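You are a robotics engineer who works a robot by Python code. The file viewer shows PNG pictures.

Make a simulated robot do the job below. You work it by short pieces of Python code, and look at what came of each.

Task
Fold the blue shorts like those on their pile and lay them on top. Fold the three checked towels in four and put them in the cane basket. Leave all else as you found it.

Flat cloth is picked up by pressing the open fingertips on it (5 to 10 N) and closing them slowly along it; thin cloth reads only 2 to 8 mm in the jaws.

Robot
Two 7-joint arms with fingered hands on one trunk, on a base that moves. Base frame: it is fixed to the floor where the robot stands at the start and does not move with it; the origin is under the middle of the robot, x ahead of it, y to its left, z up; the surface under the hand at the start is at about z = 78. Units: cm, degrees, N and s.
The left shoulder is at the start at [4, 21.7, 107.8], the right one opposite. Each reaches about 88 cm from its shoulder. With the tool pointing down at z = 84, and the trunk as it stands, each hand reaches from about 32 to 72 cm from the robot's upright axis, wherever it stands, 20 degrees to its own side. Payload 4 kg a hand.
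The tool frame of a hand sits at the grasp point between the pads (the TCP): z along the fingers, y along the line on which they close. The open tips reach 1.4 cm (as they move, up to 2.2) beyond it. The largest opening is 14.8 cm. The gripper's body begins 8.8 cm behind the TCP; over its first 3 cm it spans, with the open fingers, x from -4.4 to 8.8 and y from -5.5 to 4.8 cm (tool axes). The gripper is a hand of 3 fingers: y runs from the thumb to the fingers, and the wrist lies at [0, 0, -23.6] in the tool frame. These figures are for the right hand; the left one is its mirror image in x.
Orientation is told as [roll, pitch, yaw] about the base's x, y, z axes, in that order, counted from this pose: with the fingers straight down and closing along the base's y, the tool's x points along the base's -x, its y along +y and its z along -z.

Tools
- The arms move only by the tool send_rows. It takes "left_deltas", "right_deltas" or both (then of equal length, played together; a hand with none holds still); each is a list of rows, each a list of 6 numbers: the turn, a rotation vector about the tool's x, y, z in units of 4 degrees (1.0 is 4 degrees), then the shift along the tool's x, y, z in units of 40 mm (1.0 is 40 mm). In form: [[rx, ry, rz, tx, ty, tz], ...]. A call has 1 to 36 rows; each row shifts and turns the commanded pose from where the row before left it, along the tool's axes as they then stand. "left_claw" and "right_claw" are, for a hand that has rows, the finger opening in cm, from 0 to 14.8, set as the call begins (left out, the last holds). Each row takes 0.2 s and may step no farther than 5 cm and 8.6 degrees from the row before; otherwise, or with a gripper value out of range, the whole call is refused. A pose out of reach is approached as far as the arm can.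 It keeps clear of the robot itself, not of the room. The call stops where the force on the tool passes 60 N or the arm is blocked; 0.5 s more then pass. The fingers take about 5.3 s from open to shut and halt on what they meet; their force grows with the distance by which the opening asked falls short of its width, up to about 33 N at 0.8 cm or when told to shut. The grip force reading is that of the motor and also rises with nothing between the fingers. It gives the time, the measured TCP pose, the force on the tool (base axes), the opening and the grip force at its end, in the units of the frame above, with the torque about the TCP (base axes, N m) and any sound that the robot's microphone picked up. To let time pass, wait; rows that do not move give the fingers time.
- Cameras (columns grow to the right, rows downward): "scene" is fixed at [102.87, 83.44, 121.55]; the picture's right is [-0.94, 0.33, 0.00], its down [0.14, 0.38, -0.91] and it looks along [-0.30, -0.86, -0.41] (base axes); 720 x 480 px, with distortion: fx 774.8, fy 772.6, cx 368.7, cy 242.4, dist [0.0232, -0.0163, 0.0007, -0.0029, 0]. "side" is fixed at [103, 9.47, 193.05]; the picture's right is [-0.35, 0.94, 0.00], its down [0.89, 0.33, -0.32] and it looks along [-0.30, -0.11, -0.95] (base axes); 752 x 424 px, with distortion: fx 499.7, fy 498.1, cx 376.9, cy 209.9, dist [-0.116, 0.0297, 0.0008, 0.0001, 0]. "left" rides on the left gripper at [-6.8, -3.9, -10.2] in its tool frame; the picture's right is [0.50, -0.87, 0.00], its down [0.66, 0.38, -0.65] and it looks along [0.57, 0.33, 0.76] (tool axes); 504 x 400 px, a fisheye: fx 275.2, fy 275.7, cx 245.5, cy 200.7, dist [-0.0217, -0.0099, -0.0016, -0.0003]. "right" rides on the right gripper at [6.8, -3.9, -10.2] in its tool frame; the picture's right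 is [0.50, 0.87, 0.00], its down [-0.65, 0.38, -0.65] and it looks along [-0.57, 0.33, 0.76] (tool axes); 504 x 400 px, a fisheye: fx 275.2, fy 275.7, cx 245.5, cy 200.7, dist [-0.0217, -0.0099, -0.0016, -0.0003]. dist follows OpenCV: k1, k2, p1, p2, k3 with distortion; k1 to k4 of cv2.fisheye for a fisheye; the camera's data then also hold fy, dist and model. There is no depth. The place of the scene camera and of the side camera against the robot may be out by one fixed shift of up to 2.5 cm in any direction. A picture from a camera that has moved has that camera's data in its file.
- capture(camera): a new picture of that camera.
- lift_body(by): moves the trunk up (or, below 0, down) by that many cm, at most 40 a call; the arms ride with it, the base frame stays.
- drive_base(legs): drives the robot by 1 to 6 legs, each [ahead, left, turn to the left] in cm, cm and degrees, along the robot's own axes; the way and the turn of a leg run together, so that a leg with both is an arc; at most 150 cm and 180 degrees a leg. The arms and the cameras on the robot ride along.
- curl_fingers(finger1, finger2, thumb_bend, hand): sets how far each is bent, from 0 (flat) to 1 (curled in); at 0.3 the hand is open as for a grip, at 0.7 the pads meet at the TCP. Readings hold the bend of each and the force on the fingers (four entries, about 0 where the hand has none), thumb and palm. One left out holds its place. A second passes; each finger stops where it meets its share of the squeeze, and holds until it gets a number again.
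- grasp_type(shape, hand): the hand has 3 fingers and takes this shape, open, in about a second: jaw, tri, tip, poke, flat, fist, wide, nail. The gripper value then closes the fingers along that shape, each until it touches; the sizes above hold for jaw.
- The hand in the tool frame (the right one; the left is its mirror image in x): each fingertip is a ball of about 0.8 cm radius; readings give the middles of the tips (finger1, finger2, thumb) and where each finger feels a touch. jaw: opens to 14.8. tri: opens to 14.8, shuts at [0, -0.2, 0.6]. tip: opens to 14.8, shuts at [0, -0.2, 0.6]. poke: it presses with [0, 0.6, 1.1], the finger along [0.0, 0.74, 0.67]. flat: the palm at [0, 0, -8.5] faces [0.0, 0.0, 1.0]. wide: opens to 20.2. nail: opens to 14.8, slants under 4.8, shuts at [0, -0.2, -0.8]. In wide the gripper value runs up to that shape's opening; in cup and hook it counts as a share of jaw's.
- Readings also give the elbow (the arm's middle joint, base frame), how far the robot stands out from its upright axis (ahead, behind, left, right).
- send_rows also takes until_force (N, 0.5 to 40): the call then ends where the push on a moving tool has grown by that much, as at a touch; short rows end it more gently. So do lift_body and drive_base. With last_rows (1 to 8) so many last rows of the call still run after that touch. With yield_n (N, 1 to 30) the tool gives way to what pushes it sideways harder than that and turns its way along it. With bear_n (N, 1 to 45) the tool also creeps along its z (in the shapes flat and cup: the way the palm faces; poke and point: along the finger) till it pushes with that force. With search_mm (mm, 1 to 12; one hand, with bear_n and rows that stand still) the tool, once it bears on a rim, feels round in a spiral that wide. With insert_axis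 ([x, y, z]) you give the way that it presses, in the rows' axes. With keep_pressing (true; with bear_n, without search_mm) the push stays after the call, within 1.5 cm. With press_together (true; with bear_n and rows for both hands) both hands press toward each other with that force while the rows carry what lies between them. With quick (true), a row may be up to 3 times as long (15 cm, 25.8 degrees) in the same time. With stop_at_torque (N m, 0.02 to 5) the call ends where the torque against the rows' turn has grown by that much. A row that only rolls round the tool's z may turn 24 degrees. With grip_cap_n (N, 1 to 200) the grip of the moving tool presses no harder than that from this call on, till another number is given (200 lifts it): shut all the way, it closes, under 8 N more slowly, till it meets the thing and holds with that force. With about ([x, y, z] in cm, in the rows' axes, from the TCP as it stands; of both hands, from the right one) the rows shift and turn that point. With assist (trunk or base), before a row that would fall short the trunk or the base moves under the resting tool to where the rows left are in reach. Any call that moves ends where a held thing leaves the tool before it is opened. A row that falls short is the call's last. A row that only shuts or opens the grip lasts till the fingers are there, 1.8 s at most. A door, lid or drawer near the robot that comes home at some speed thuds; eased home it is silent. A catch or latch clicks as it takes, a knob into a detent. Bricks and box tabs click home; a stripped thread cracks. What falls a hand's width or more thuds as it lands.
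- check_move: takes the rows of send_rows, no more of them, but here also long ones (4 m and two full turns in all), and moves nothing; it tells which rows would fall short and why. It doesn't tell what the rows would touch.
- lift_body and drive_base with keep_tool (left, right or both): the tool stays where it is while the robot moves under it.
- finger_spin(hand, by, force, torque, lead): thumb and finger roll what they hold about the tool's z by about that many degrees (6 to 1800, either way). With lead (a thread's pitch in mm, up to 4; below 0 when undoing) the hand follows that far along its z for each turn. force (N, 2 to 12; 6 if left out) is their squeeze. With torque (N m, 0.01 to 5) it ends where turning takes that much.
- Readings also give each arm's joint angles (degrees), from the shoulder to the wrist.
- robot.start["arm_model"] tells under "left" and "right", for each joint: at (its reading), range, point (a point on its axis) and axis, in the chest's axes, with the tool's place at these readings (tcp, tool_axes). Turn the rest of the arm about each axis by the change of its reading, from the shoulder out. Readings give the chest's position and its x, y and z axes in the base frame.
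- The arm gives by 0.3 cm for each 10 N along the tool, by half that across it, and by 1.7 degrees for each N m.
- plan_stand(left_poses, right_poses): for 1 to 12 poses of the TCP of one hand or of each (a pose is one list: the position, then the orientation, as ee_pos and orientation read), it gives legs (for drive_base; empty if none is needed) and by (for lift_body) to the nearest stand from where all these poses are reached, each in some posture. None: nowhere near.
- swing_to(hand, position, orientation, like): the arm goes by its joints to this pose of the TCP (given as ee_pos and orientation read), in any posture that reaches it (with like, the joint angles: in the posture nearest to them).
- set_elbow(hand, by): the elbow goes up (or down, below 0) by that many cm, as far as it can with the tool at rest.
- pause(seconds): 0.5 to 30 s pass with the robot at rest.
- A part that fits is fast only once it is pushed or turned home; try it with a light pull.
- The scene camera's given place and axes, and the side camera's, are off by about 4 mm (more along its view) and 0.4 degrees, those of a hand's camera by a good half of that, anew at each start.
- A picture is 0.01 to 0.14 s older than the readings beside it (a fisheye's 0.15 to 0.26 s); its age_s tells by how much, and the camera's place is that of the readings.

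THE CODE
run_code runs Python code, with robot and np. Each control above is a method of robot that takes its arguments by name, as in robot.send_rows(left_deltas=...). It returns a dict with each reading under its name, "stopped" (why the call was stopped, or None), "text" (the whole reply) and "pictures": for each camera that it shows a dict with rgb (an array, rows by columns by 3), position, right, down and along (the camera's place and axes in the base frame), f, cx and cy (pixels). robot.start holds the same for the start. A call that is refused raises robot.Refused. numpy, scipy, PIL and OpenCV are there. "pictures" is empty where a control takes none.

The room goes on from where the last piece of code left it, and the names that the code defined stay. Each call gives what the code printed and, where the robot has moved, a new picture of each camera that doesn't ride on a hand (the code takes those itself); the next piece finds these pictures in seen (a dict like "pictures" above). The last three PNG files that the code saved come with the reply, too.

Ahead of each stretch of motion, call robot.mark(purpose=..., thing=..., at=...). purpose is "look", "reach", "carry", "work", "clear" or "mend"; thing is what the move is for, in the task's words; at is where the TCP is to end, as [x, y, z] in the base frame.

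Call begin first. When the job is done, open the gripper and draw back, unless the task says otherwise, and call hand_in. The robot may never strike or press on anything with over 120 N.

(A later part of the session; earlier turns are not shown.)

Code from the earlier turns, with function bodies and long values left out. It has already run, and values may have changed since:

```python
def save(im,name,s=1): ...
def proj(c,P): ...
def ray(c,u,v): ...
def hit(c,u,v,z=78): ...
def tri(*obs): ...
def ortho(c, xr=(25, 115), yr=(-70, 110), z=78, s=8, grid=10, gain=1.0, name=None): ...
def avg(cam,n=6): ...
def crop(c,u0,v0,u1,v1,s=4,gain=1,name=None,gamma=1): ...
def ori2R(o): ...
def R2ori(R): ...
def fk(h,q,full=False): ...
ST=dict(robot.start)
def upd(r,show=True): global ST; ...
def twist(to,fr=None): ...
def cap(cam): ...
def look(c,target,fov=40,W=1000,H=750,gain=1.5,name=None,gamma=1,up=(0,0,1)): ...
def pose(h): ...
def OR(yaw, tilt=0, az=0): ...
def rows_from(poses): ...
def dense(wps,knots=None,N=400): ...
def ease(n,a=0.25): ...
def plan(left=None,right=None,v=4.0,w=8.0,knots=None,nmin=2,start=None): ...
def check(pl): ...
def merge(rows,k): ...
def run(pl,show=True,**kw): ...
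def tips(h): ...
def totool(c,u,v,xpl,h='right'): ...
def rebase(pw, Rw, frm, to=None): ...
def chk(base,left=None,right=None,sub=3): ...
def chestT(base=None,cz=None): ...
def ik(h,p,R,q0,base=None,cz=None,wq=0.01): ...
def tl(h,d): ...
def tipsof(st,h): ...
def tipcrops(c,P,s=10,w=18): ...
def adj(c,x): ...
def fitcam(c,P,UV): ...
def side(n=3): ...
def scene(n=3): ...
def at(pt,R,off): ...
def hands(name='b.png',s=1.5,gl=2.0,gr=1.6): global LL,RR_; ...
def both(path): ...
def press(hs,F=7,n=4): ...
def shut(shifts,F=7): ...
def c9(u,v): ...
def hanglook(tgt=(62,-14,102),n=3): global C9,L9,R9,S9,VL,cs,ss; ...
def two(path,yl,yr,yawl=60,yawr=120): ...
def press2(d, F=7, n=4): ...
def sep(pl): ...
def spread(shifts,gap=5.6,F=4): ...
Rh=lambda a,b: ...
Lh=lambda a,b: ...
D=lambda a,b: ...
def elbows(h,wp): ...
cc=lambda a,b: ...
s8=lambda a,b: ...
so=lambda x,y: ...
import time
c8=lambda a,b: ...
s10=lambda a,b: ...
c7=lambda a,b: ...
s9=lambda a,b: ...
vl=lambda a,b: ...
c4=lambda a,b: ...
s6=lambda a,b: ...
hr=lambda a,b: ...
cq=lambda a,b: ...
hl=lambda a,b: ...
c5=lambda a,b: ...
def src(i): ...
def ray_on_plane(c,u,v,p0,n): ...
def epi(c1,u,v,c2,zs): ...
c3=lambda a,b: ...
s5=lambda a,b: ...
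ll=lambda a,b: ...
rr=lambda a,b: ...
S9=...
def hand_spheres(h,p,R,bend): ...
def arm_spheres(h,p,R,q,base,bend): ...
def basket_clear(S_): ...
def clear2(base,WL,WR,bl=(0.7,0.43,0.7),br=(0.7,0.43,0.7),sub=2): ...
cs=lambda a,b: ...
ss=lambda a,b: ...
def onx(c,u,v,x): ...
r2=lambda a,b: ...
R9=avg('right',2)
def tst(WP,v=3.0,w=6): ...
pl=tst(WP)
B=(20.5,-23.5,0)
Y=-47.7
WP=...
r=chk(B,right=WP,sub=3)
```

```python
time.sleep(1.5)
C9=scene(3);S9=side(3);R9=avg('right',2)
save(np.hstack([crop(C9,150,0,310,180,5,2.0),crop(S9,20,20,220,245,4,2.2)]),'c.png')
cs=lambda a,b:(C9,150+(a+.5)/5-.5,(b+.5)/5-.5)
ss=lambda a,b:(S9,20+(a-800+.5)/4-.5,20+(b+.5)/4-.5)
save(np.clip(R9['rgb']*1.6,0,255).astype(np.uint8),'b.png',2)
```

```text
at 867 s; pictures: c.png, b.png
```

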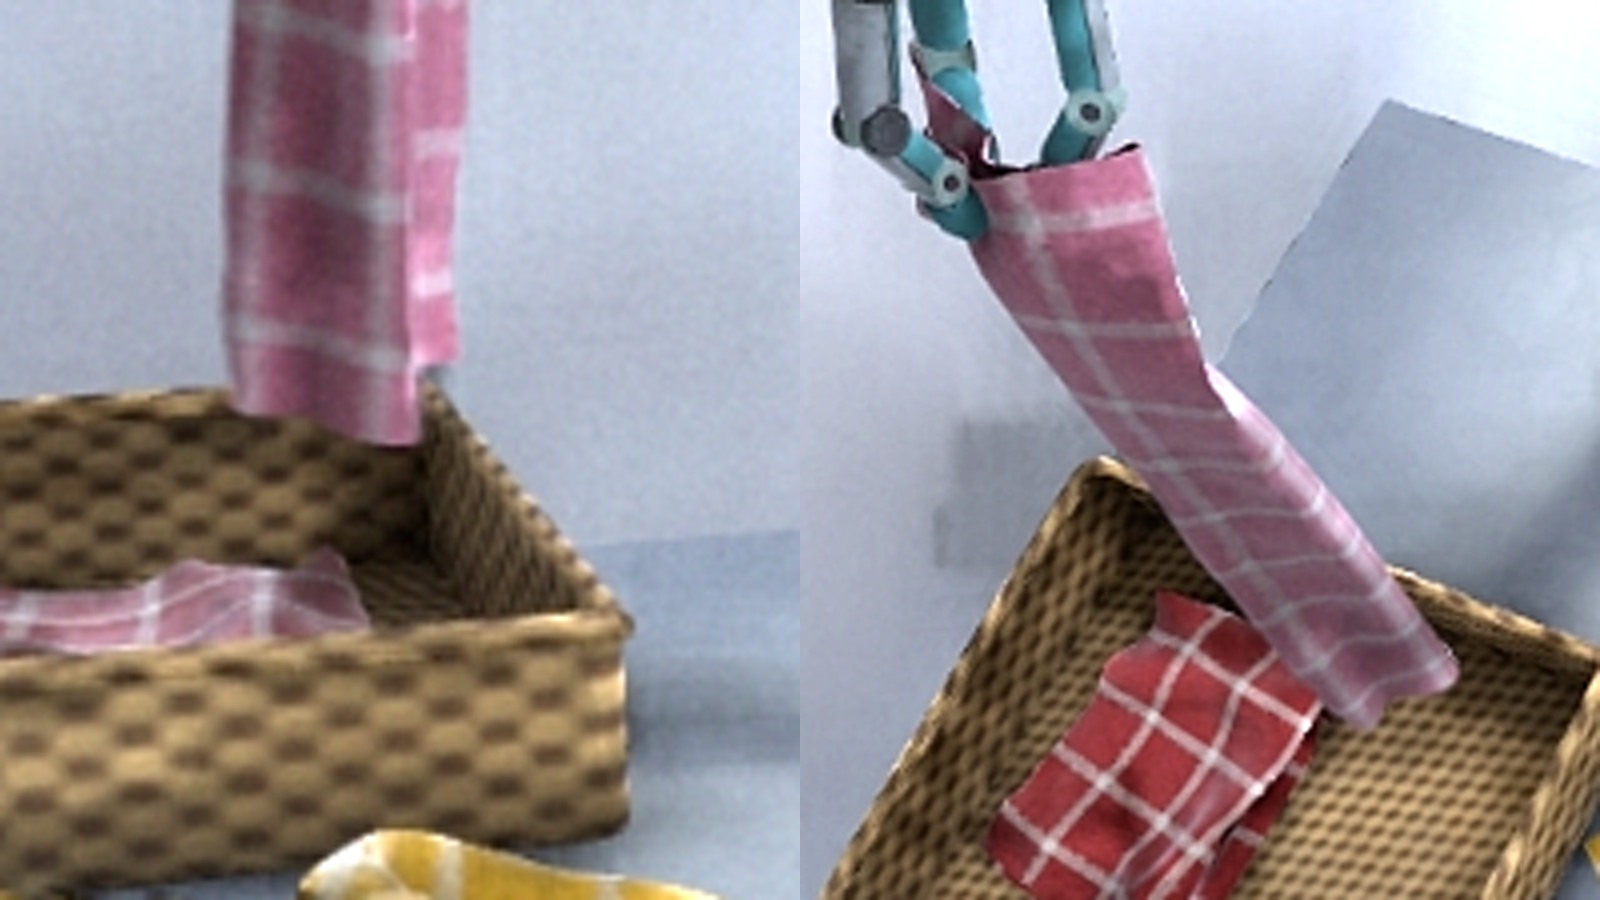

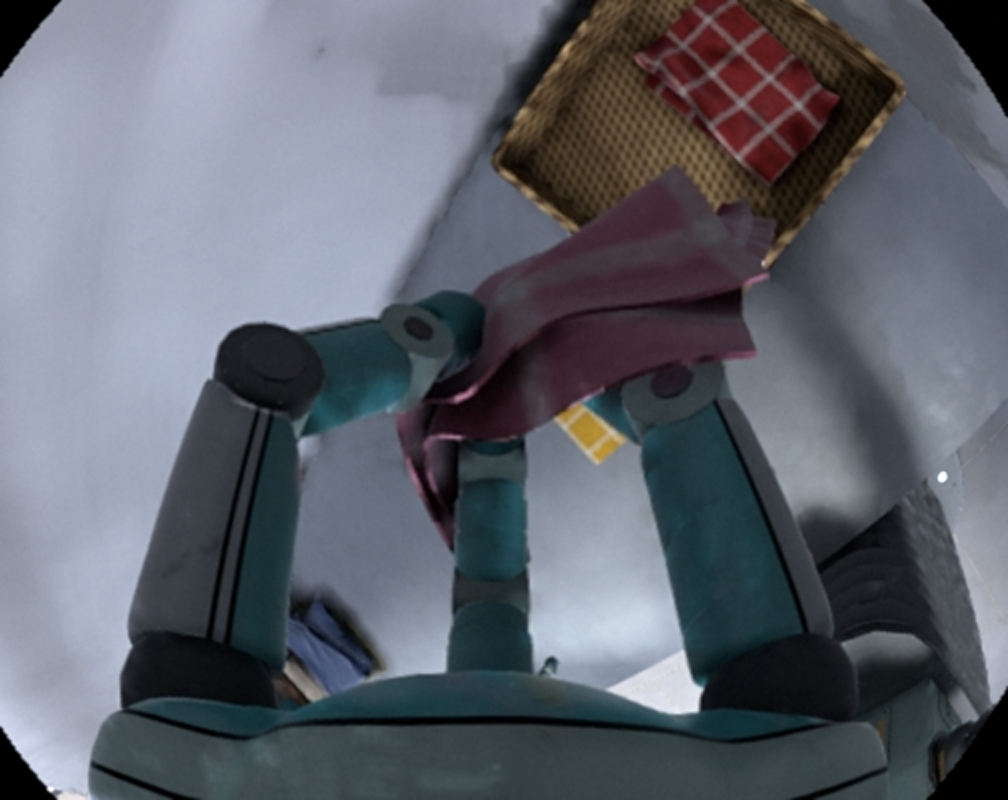

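```python
print('ridge',tri(cs(240,412),ss(1370,727)))
print('fold edge',tri(cs(418,442),ss(1456,675)))
for z in (90,91,92,93): print(z,hit(*cs(460,360),z).round(1))
for y in (-54,-52,-50):
    o=np.array(C9['position']);p=hit(*cs(460,360),90);d=p-o;print(y,(o+d*(y-o[1])/d[1]).round(1))
print('rim near inner',hit(*ss(1500,635),86.4).round(1),'rim outer',hit(*ss(1500,618),86.4).round(1))
print('red edge',hit(*ss(1310,760),79).round(1),hit(*ss(1250,880),79).round(1))
```

```text
ridge (array([ 86.91, -47.05,  91.7 ]), [0.318551862110778, 0.3185518621107872])
fold edge (array([ 81.94, -44.32,  90.87]), [0.053446405248255655, 0.053446405248276395])
90 [ 77.3 -61.1  90. ]
91 [ 78.1 -56.3  91. ]
92 [ 79.  -51.5  92. ]
93 [ 79.9 -46.6  93. ]
-54 [ 78.5 -54.   91.5]
-52 [ 78.9 -52.   91.9]
-50 [ 79.3 -50.   92.3]
rim near inner [ 77.9 -45.4  86.4] rim outer [ 76.9 -45.9  86.4]
red edge [ 87.7 -56.7  79. ] [ 95.8 -56.5  79. ]
at 867 s; pictures: none, as the robot has not moved
```

```python
Y=-48.0
robot.mark(purpose='carry',thing='pink towel into the cane basket',at=[77,Y,120.8])
WP=[((80.7,Y,127),OR(90,35,180)),((79,Y,123.6),OR(90,34,180)),((77.2,Y,121.0),OR(90,33,180))]
pl=plan(right=WP,v=1.5,w=4);assert 'every row' in check(pl)['text']
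run(pl,show=False)
robot.mark(purpose='work',thing='pink towel, second fold in the basket',at=[96,Y,104])
WP=[((81.5,Y,118.8),OR(90,35,180)),((88,Y,113.5),OR(90,39,180)),((96,Y,104),OR(90,44,180))]
pl=plan(right=WP,v=2.0,w=4);assert 'every row' in check(pl)['text']
run(pl)
def bl():
    global C9,S9,R9,cs,ss
    C9=scene(2);S9=side(3);R9=avg('right',2)
    save(np.hstack([crop(C9,50,0,290,180,4,2.0),crop(S9,20,130,240,310,4,2.2)]),'c.png')
    cs=lambda a,b:(C9,50+(a+.5)/4-.5,(b+.5)/4-.5)
    ss=lambda a,b:(S9,20+(a-960+.5)/4-.5,130+(b+.5)/4-.5)
    save(np.clip(R9['rgb']*1.6,0,255).astype(np.uint8),'b.png',2)
    ortho(S9,xr=(70,112),yr=(-80,-30),z=79.2,s=18,grid=5,gain=2.0,name='a.png')
bl()
```

```text
11 rows: every row is in reach
right fingertips at the last pose, as now bent (base frame): [[77.0, -48.2, 120.2], [76.9, -47.2, 120.5], [78.1, -47.9, 121.1]]
16 rows: every row is in reach
right fingertips at the last pose, as now bent (base frame): [[96.0, -48.2, 103.2], [95.8, -47.2, 103.4], [97.0, -47.9, 104.2]]
t 872.9 stopped: None base [19.95, -23.35, -0.3] chest z 109.26
  left [60.48, 9.02, 95.03] [0.6, 5.9, 114.5] F [1.1, 0.6, -0.4] gap 4.03 grip 0.0 ff [0.0, 0.1, 0.0, 0.0, 0.1, 0.0] q [109.3, 67.9, -95.4, 119.2, -112.2, 111.8, 40.2]
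  right [96.0, -48.0, 103.97] [-44.0, -0.2, 90.2] F [1.0, 0.3, 0.7] gap 0.41 grip 33.3 ff [0.0, 0.0, 0.0, 0.1, 0.0, 0.0] q [93.5, 31.6, -72.1, 69.3, -145.6, 87.1, 11.1]
at 873 s; pictures: scene, side, c.png, b.png, a.png
```

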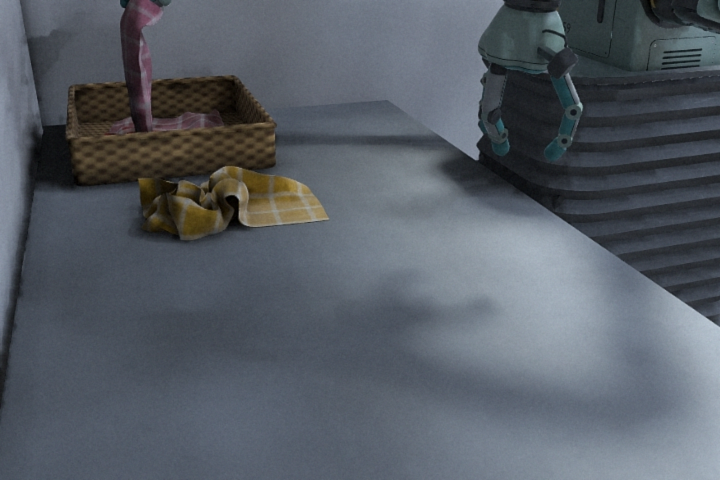

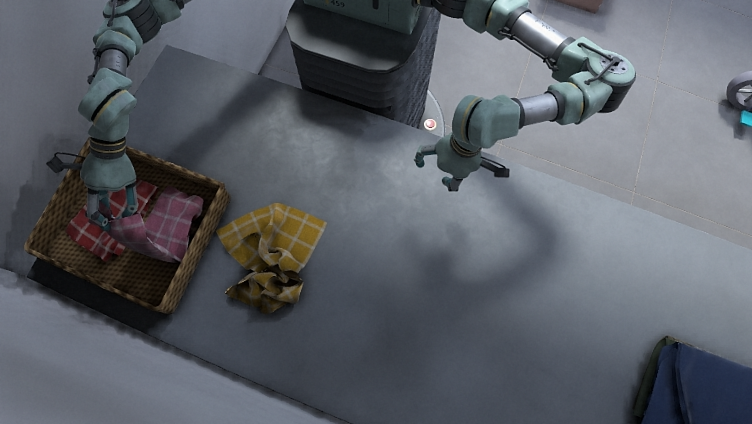

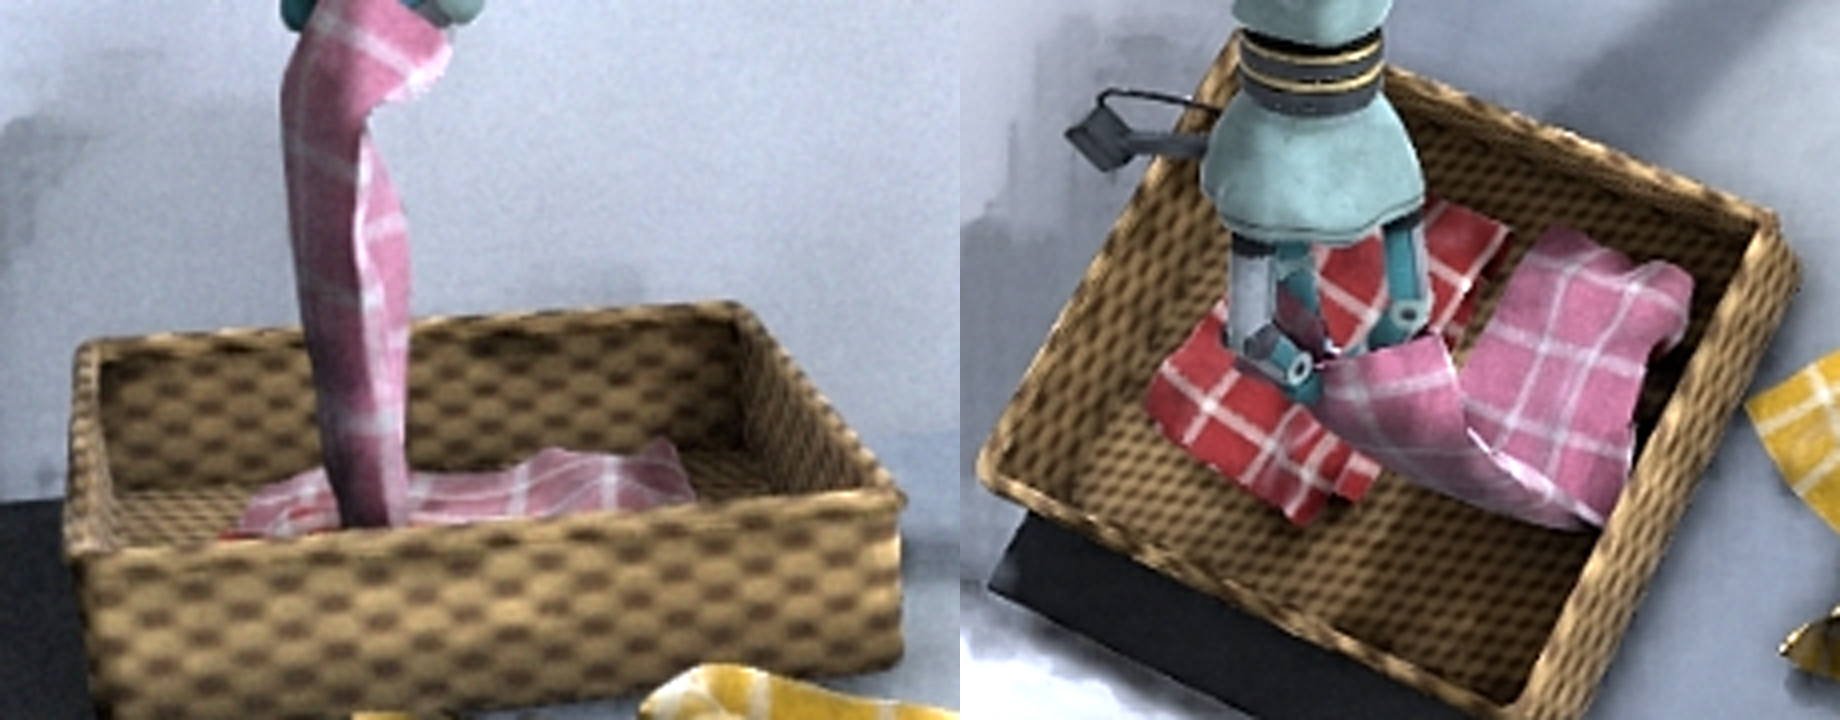

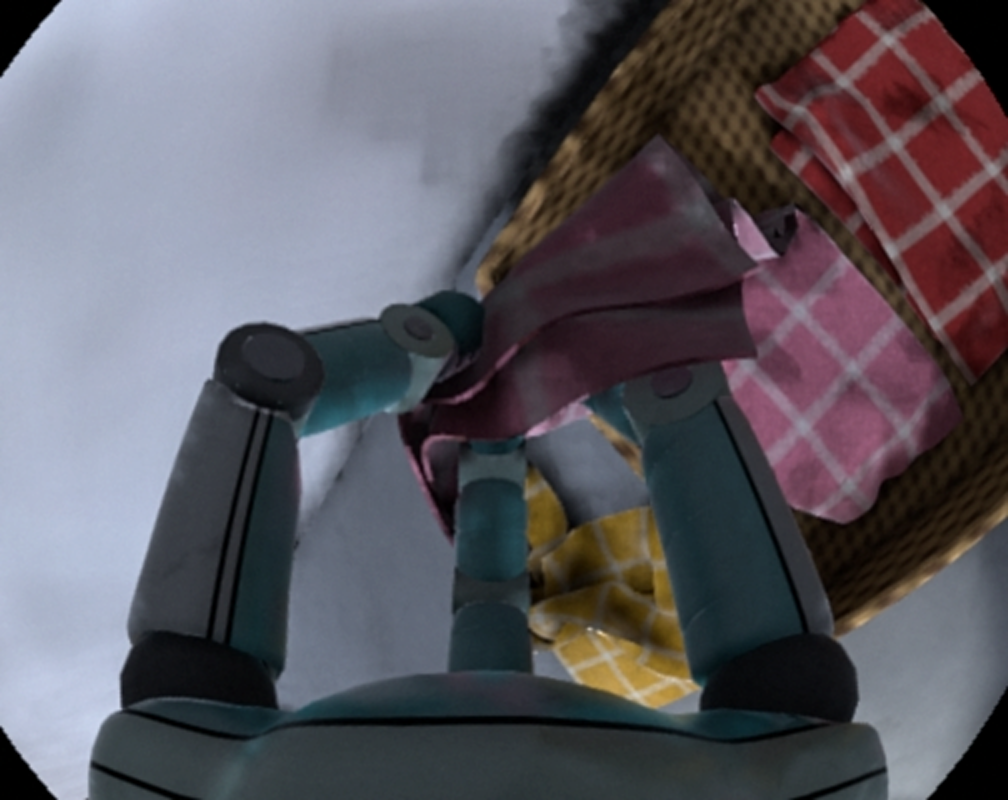

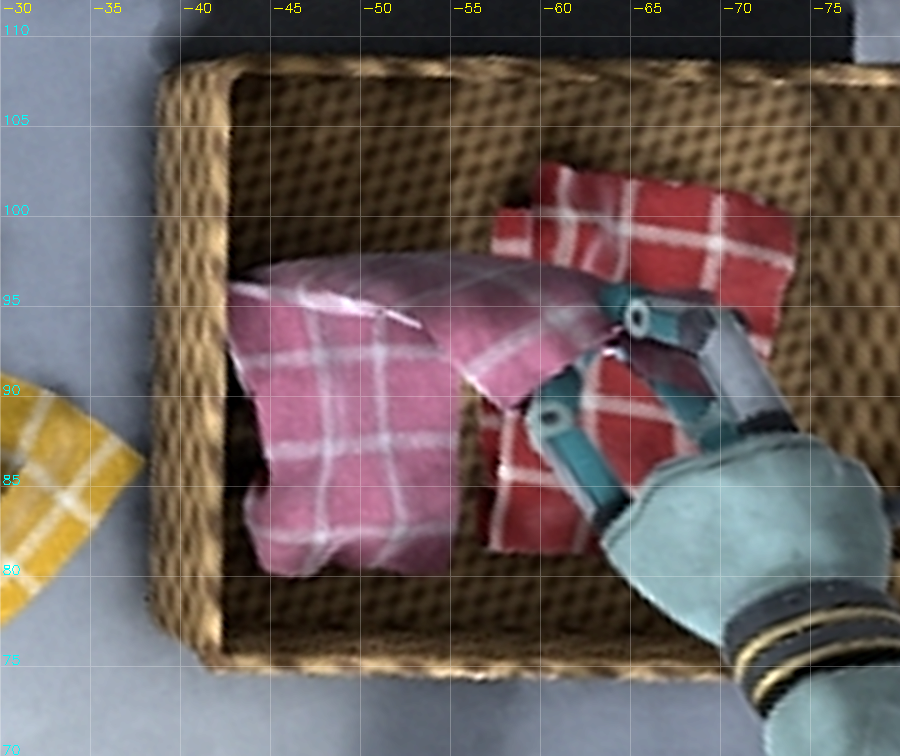

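```python
Y=-48.4
robot.mark(purpose='work',thing='pink towel, second fold in the basket',at=[86,Y,88.5])
pl=plan(right=[((100,Y,100),OR(90,46,180)),((103,Y,96.8),OR(90,47.5,180))],v=2.0,w=4);assert 'every row' in check(pl)['text']
run(pl,show=False)
Sx=side(1)
pl=plan(right=[((98,Y,97),OR(90,44,180)),((91.5,Y,94.3),OR(90,38,180)),((86,Y,88.5),OR(90,31,180))],v=2.0,w=4);assert 'every row' in check(pl)['text']
run(pl)
bl()
```

```text
7 rows: every row is in reach
right fingertips at the last pose, as now bent (base frame): [[103.1, -48.7, 96.0], [102.9, -47.6, 96.2], [104.0, -48.4, 97.1]]
13 rows: every row is in reach
right fingertips at the last pose, as now bent (base frame): [[85.9, -48.7, 87.7], [85.7, -47.7, 87.9], [87.0, -48.4, 88.5]]
t 878.5 stopped: None base [19.95, -23.35, -0.3] chest z 109.26
  left [60.49, 9.0, 95.04] [0.6, 5.9, 114.5] F [1.0, 0.7, -0.4] gap 4.03 grip 0.0 ff [0.0, 0.0, 0.0, 0.0, 0.1, 0.0] q [109.3, 67.8, -95.4, 119.1, -112.2, 111.8, 40.2]
  right [86.0, -48.41, 88.42] [-31.3, 0.0, 90.0] F [0.2, 0.3, 0.6] gap 0.43 grip 32.5 ff [0.1, 0.0, 0.0, 0.0, 0.0, 0.1] q [81.1, 41.8, -76.5, 91.6, -147.3, 91.4, 22.5]
at 879 s; pictures: scene, side, c.png, b.png, a.png
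```

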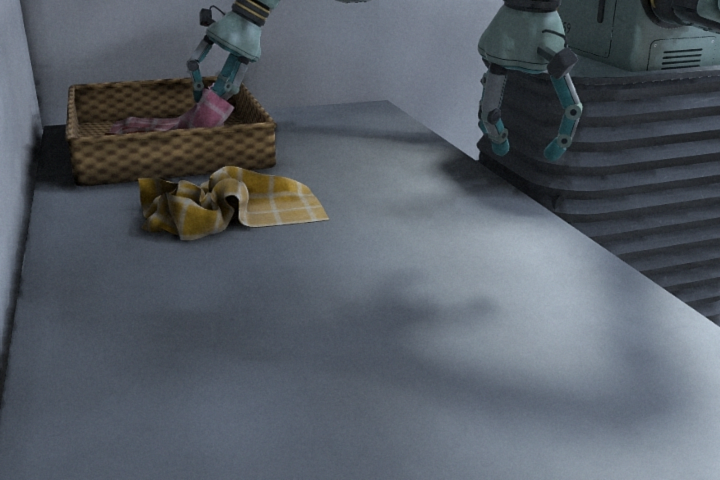

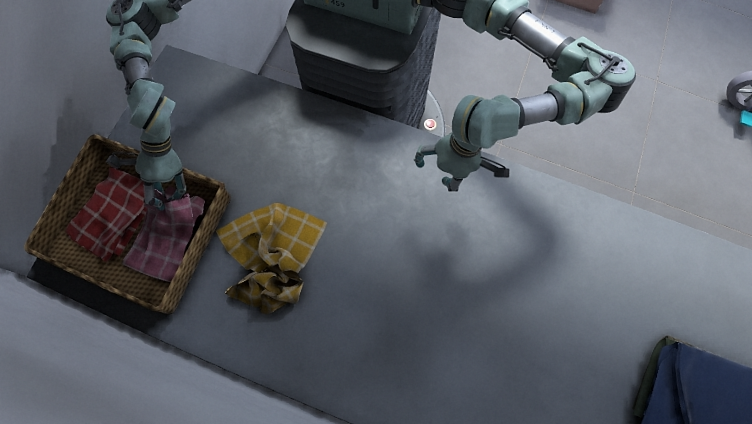

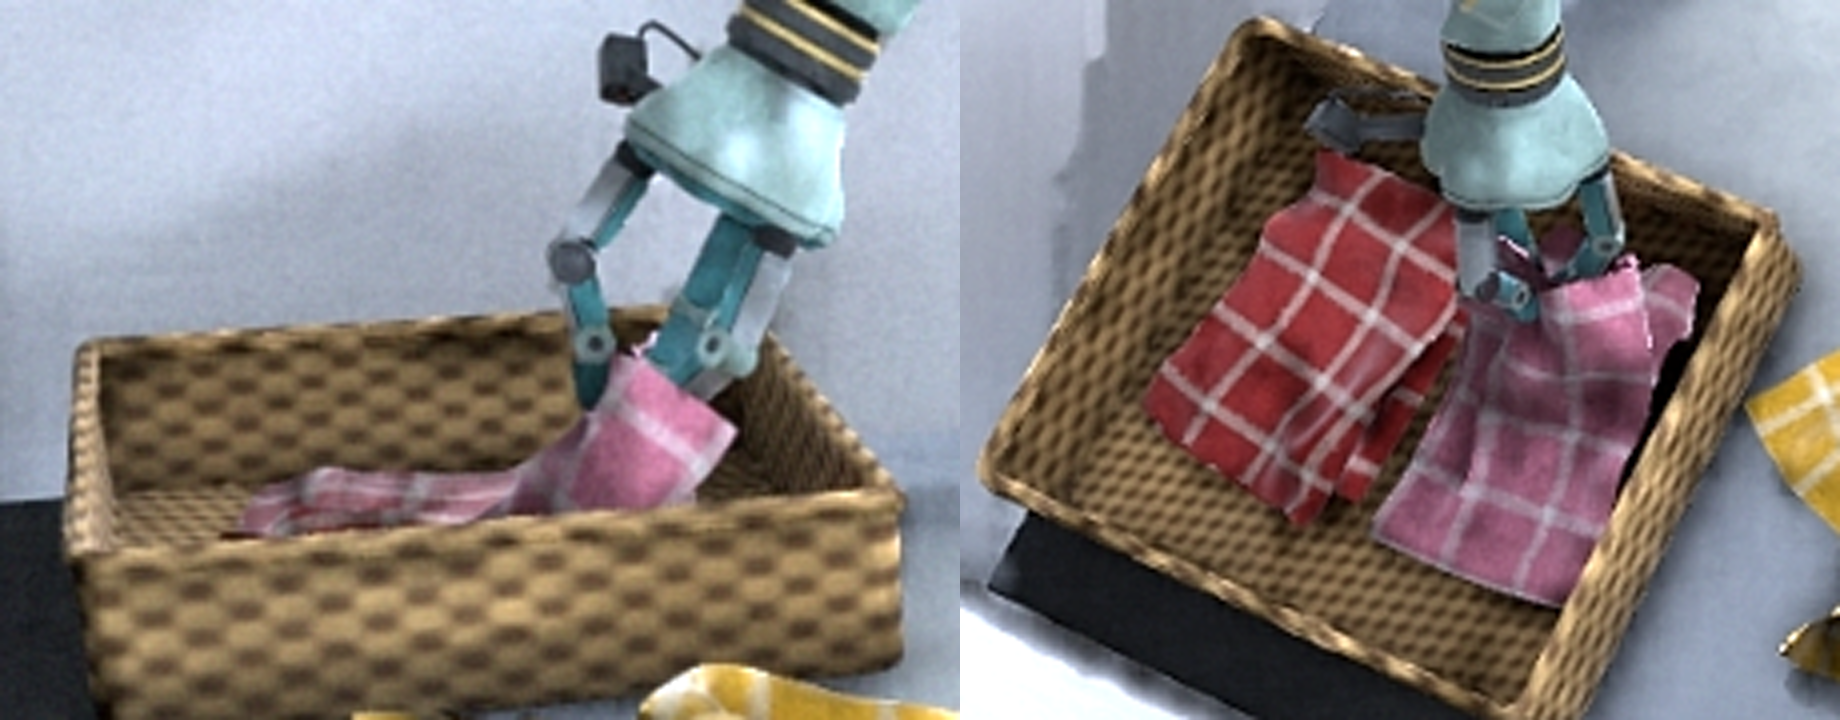

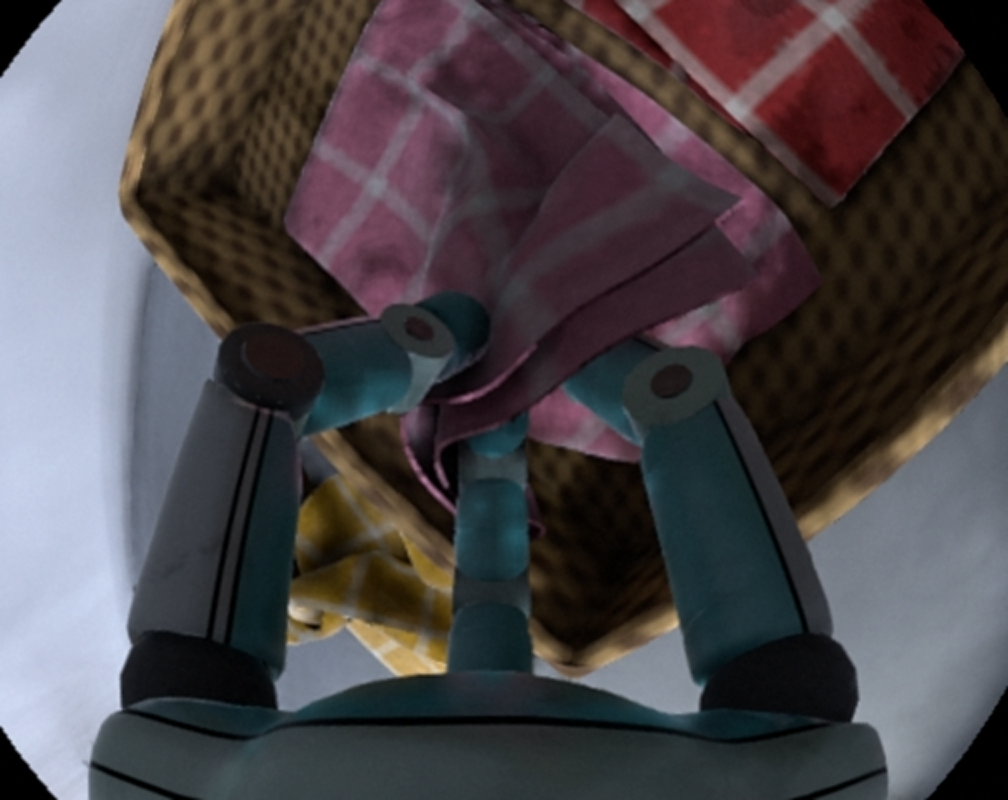

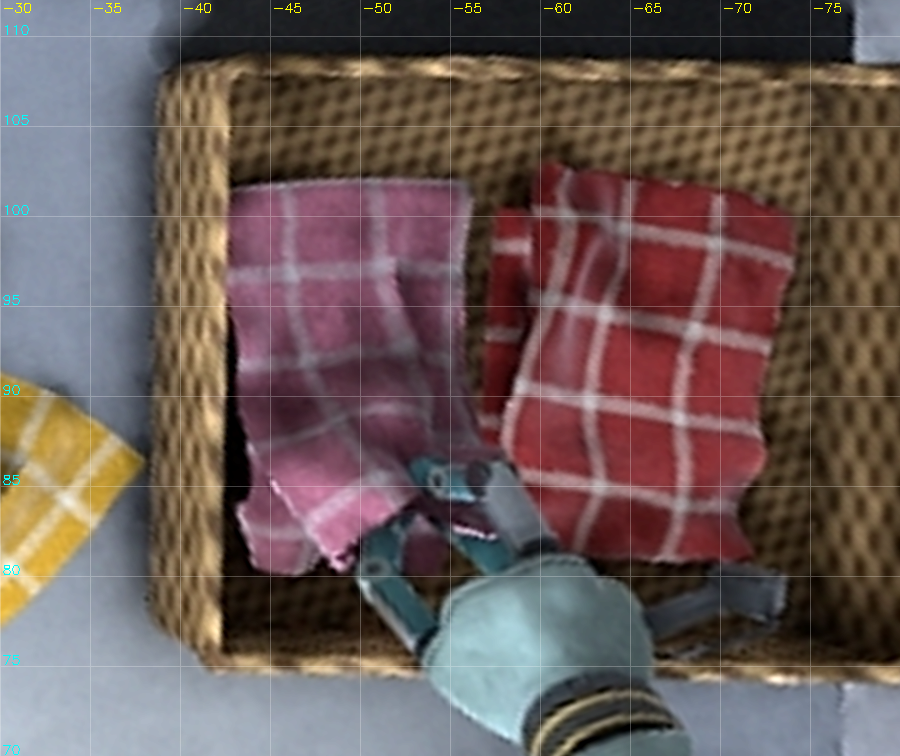

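```python
q=np.array(ST['right_joint angles'])
for p,t in [((86,-48.4,88.4),31),((83.6,-48.9,84.8),31),((83.8,-48.9,84.8),27),((84,-48.9,84.5),25),((82.5,-48.9,88),31),((81,-48.9,92),31)]:
    q,e,L,S=arm_spheres('right',np.array(p,float),OR(90,t,180),q,tuple(ST['robot x, y, heading']),(0.7,0.7,0.5));print(p,t,round(basket_clear(S),2))
```

```text
(86, -48.4, 88.4) 31 5.16
(83.6, -48.9, 84.8) 31 0.98
(83.8, -48.9, 84.8) 27 1.48
(84, -48.9, 84.5) 25 1.68
(82.5, -48.9, 88) 31 2.61
(81, -48.9, 92) 31 4.95
at 879 s; pictures: none, as the robot has not moved
```

```python
robot.mark(purpose='work',thing='pink towel, second fold in the basket',at=[83.7,-48.9,84.8])
pl=plan(right=[((83.7,-48.9,84.8),OR(90,29,180))],v=1.2,w=3)
r=run(pl,until_force=4)
robot.mark(purpose='clear',thing='pink towel',at=[80.5,-48.9,93])
upd(robot.curl_fingers(thumb_bend=0.5,finger1=0.68,finger2=0.68,hand='right'),False)
pl=plan(right=[((82.4,-48.9,87.3),OR(90,28,180)),((80.5,-48.9,93),OR(90,27,180))],v=1.5,w=3)
r=run(pl)
bl()
```

```text
t 880.7 stopped: None base [19.95, -23.35, -0.3] chest z 109.26
  left [60.48, 9.0, 95.04] [0.6, 5.9, 114.5] F [0.6, 0.7, -0.2] gap 4.03 grip 0.1 ff [0.1, 0.0, 0.0, 0.0, 0.0, 0.0] q [109.3, 67.8, -95.4, 119.1, -112.2, 111.8, 40.2]
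  right [83.73, -48.91, 84.81] [-28.9, -0.2, 90.0] F [0.7, 0.6, 0.5] gap 0.43 grip 32.6 ff [0.1, 0.1, 0.0, 0.0, 0.0, 0.1] q [77.4, 43.9, -77.0, 95.0, -147.7, 90.5, 24.5]
t 883.9 stopped: None base [19.95, -23.35, -0.3] chest z 109.26
  left [60.48, 9.0, 95.04] [0.6, 5.9, 114.5] F [1.0, 0.7, -0.3] gap 4.03 grip 0.0 ff [0.0, 0.0, 0.0, 0.0, 0.1, 0.1] q [109.3, 67.8, -95.4, 119.1, -112.2, 111.8, 40.1]
  right [80.46, -48.91, 92.96] [-27.2, -0.2, 90.0] F [0.7, 0.3, 0.1] gap 3.71 grip 0.1 ff [0.0, 0.0, 0.0, 0.1, 0.0, 0.1] q [87.4, 46.7, -77.1, 101.7, -143.3, 102.1, 21.9]
at 884 s; pictures: scene, side, c.png, b.png, a.png
```

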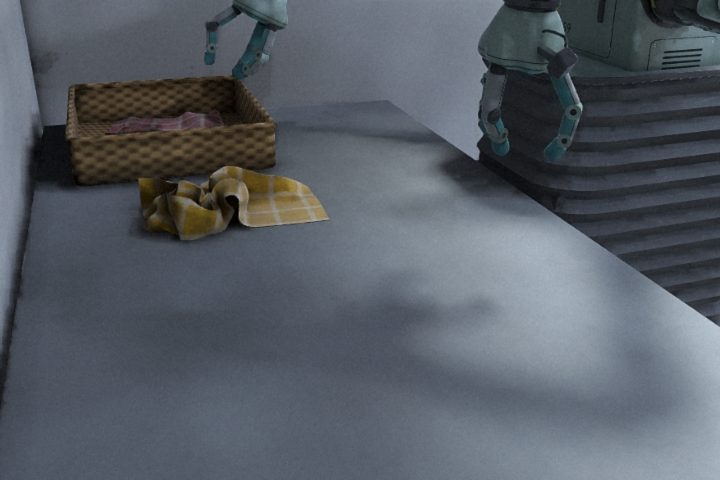

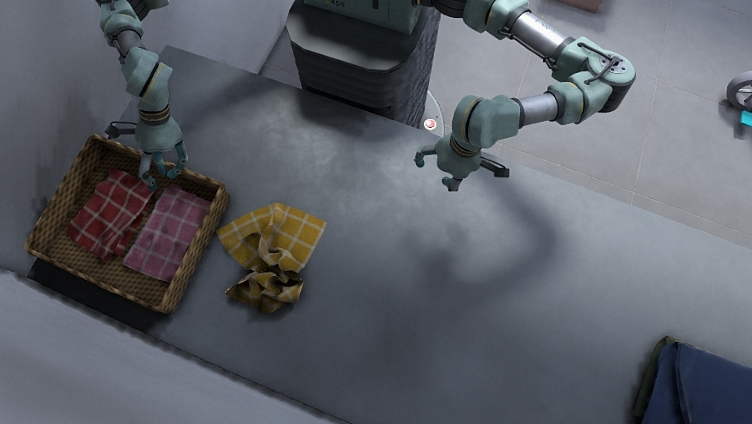

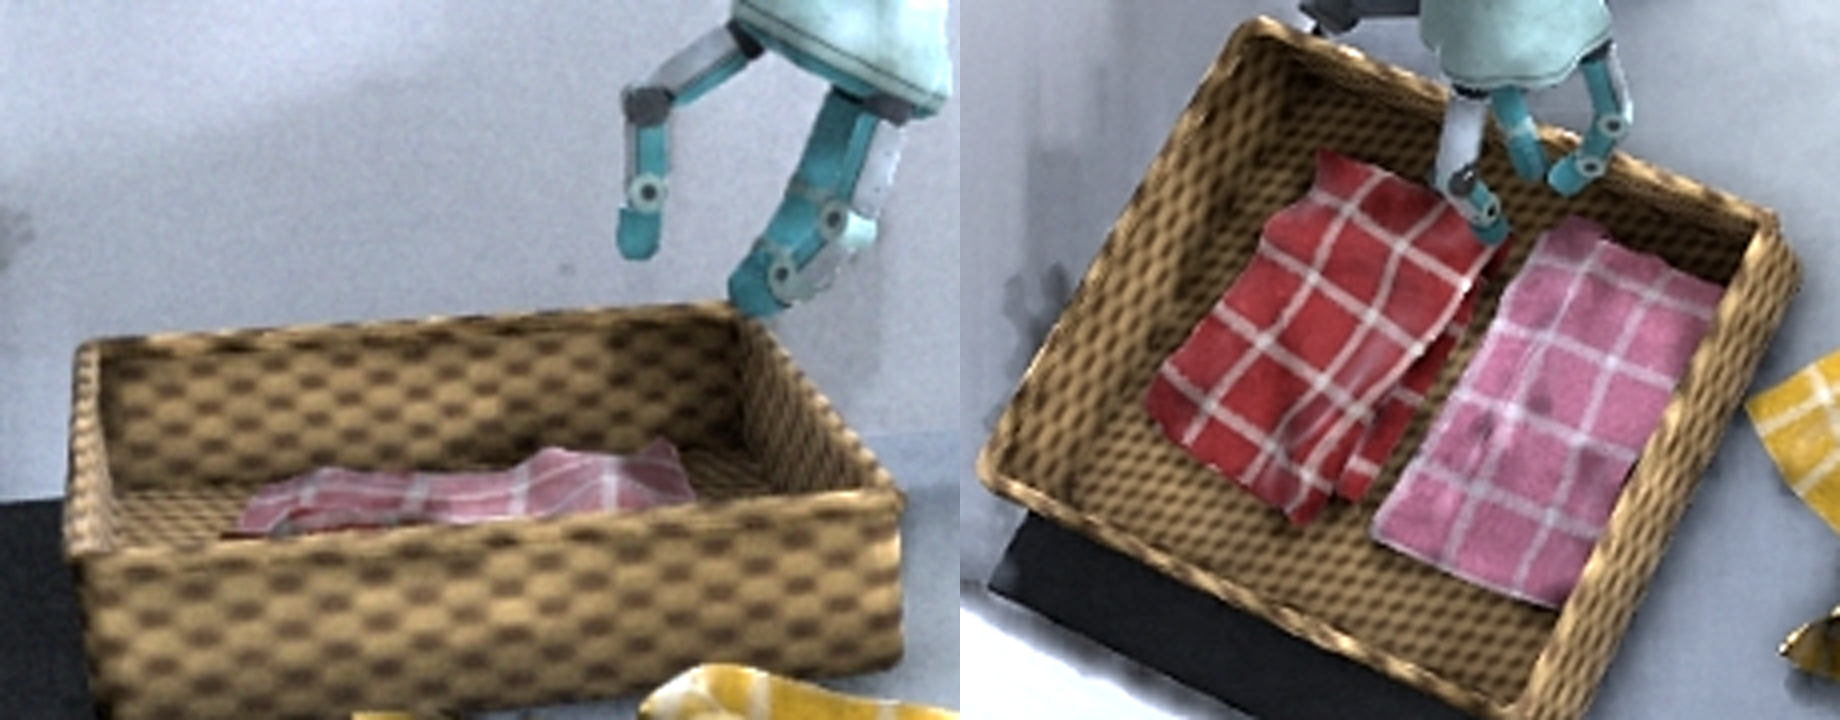

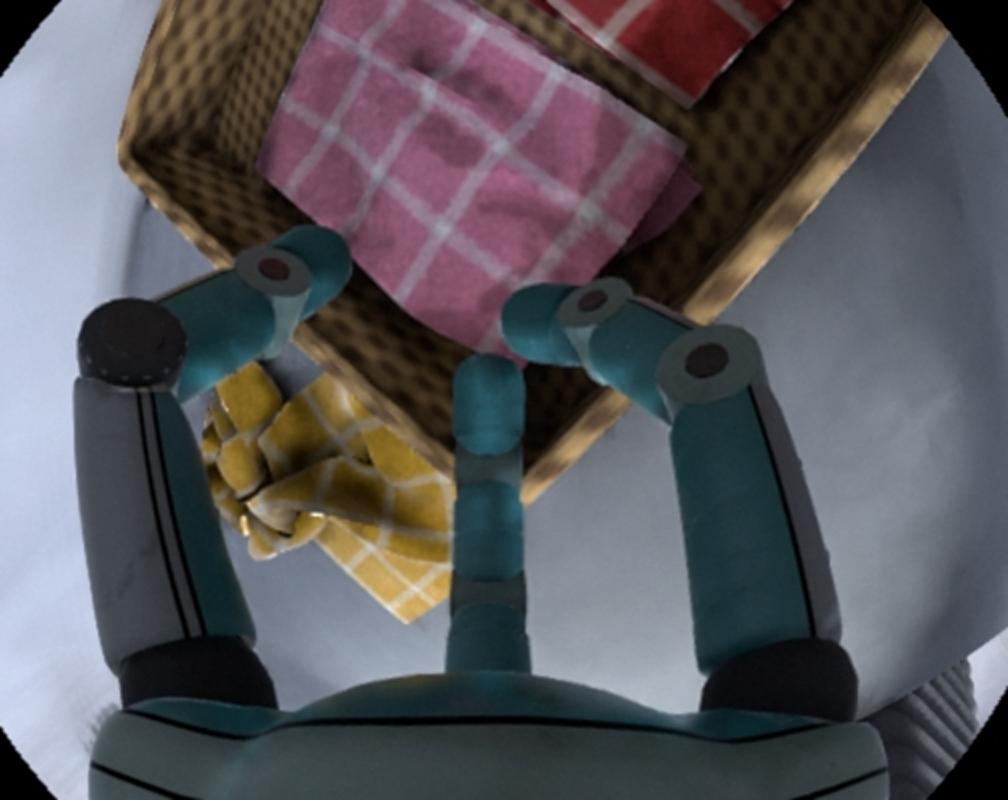

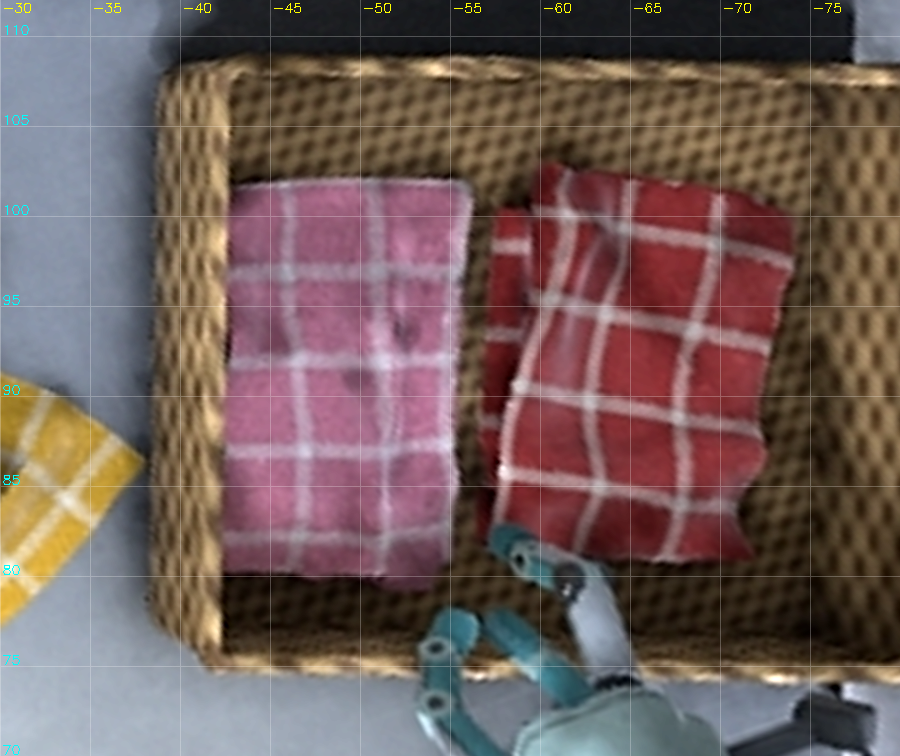

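```python
S9=side(6);C9=scene(6);R9=avg('right',4);L9=avg('left',4)
ortho(S9,xr=(68,106),yr=(-42,-6),z=79,s=26,grid=5,gain=2.0,name='a.png')
save(crop(C9,125,150,340,250,7,2.0),'c.png')
VR=look(R9,(87,-24,80),60,W=800,H=800,gain=2.0,up=(1,0,0));VL=look(L9,(87,-24,80),45,W=800,H=800,gain=1.6)
save(np.hstack([VR['rgb'],VL['rgb']]),'b.png')
```

```text
at 884 s; pictures: a.png, c.png, b.png
```

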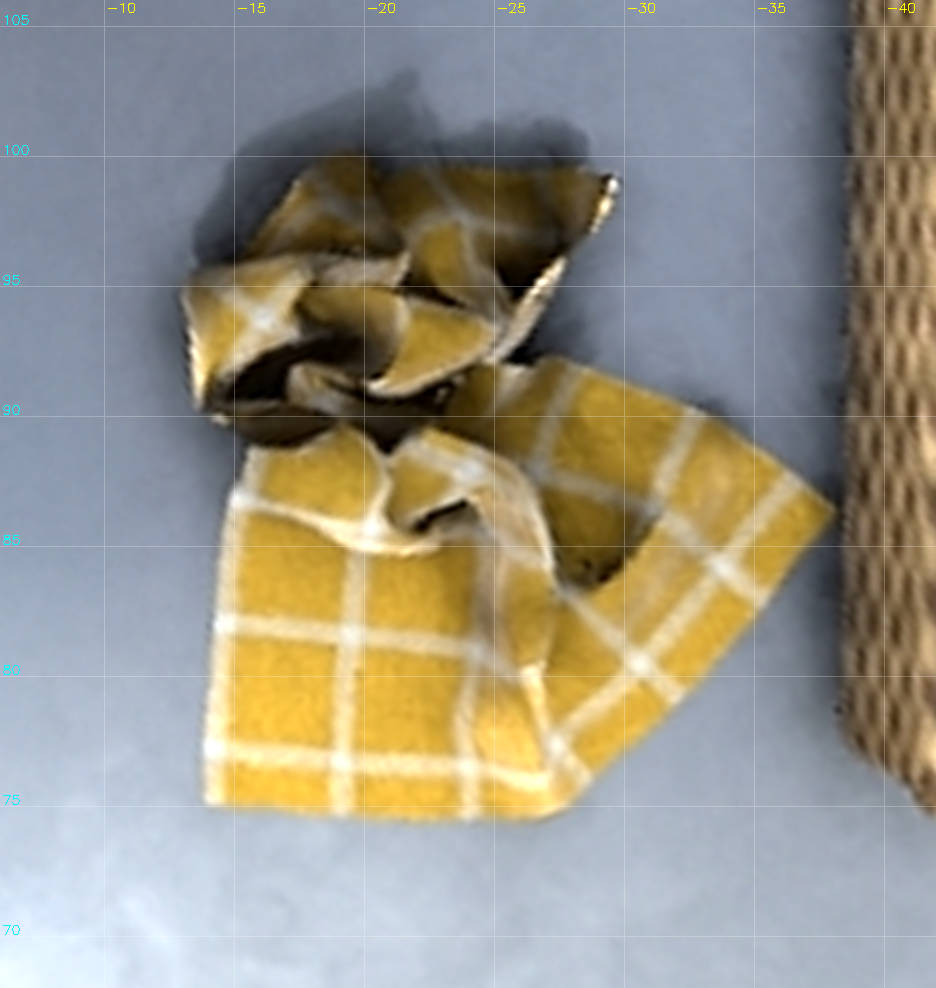

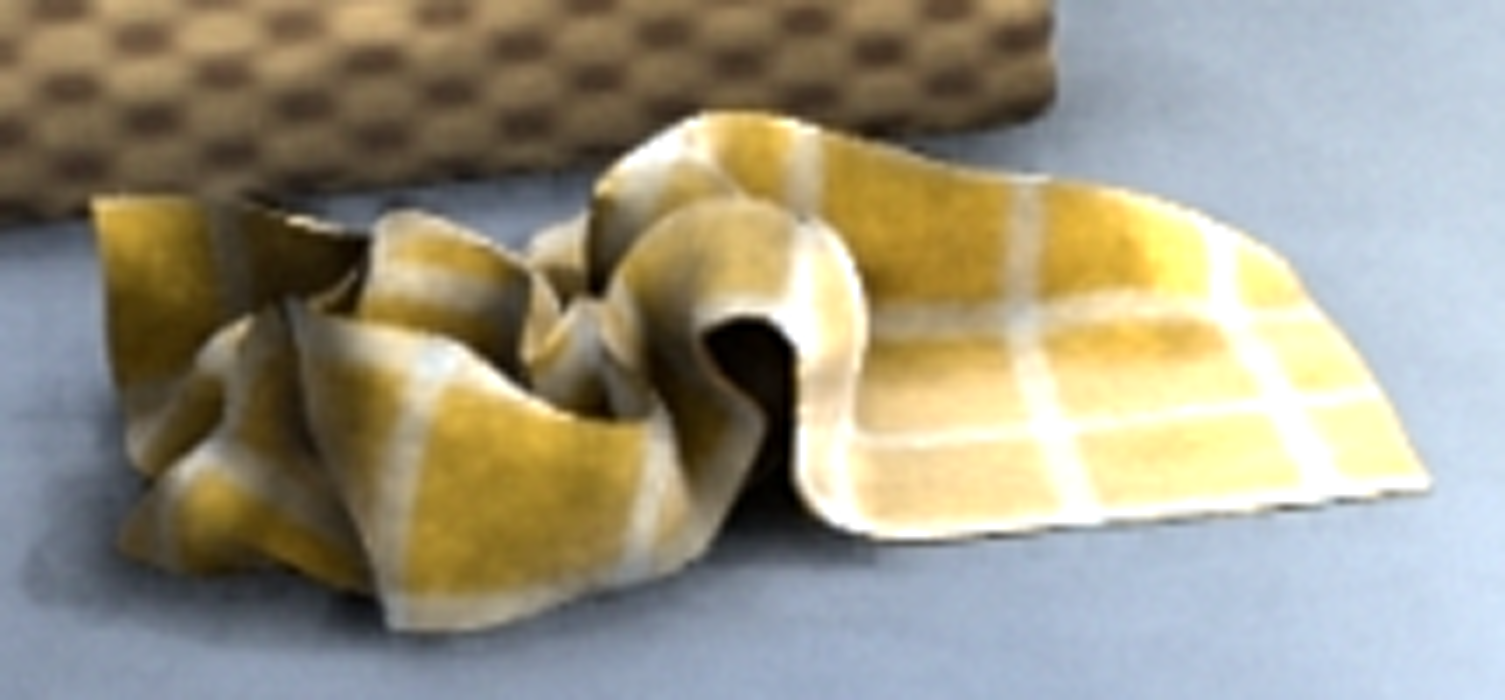

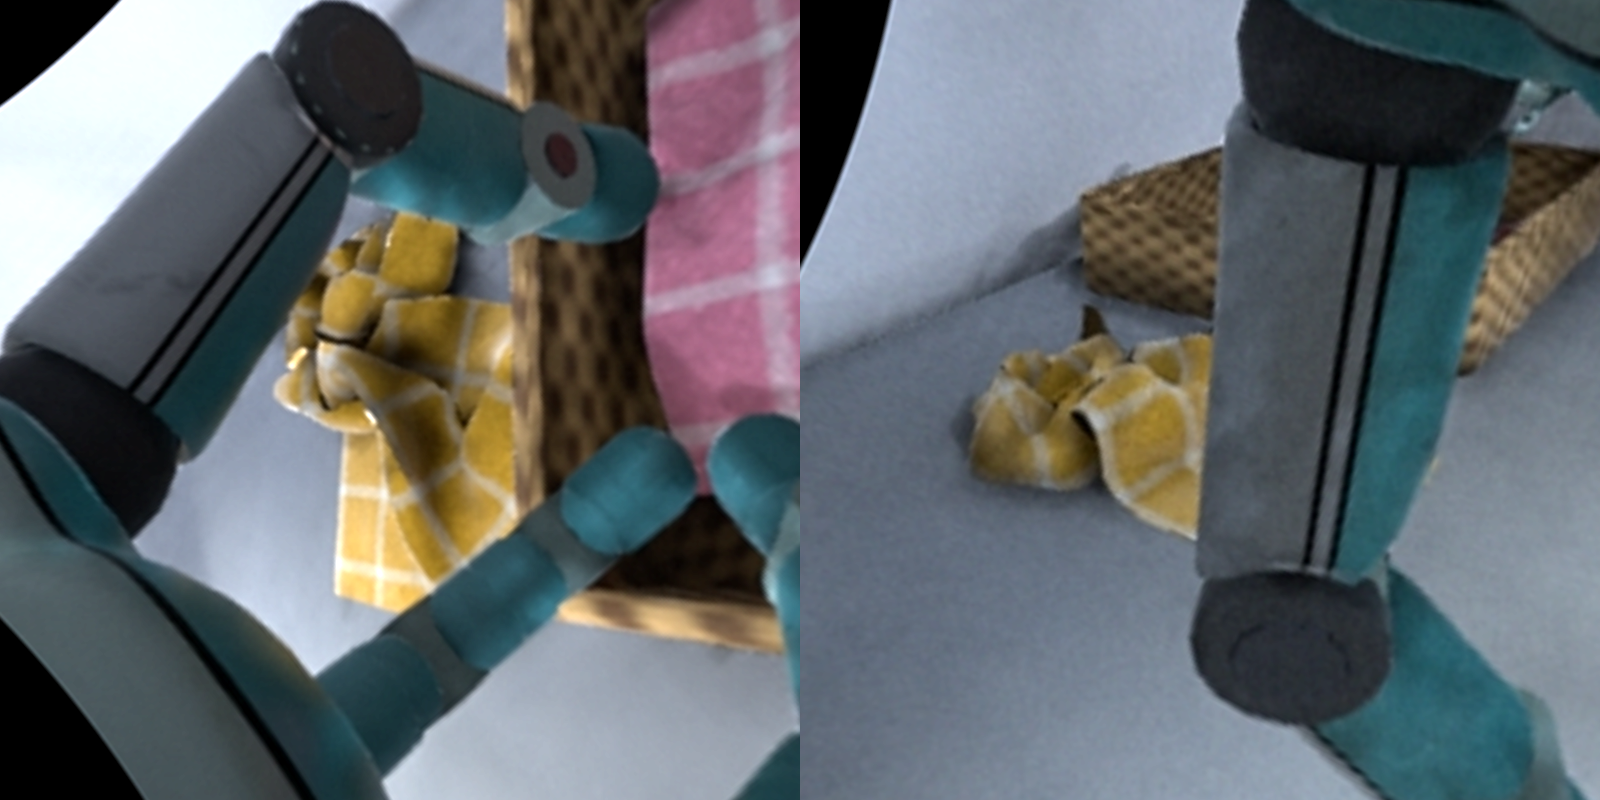

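```python
S9=side(16);C9=scene(16)
a=look(S9,(96,-21,80),12,W=900,H=900,gain=2.6,gamma=0.8,up=(1,0,0));b=look(C9,(96,-21,80),11,W=900,H=900,gain=2.6,gamma=0.8)
save(np.hstack([a['rgb'],b['rgb']]),'c.png');VA,VB=a,b
```

```text
at 884 s; pictures: c.png
```

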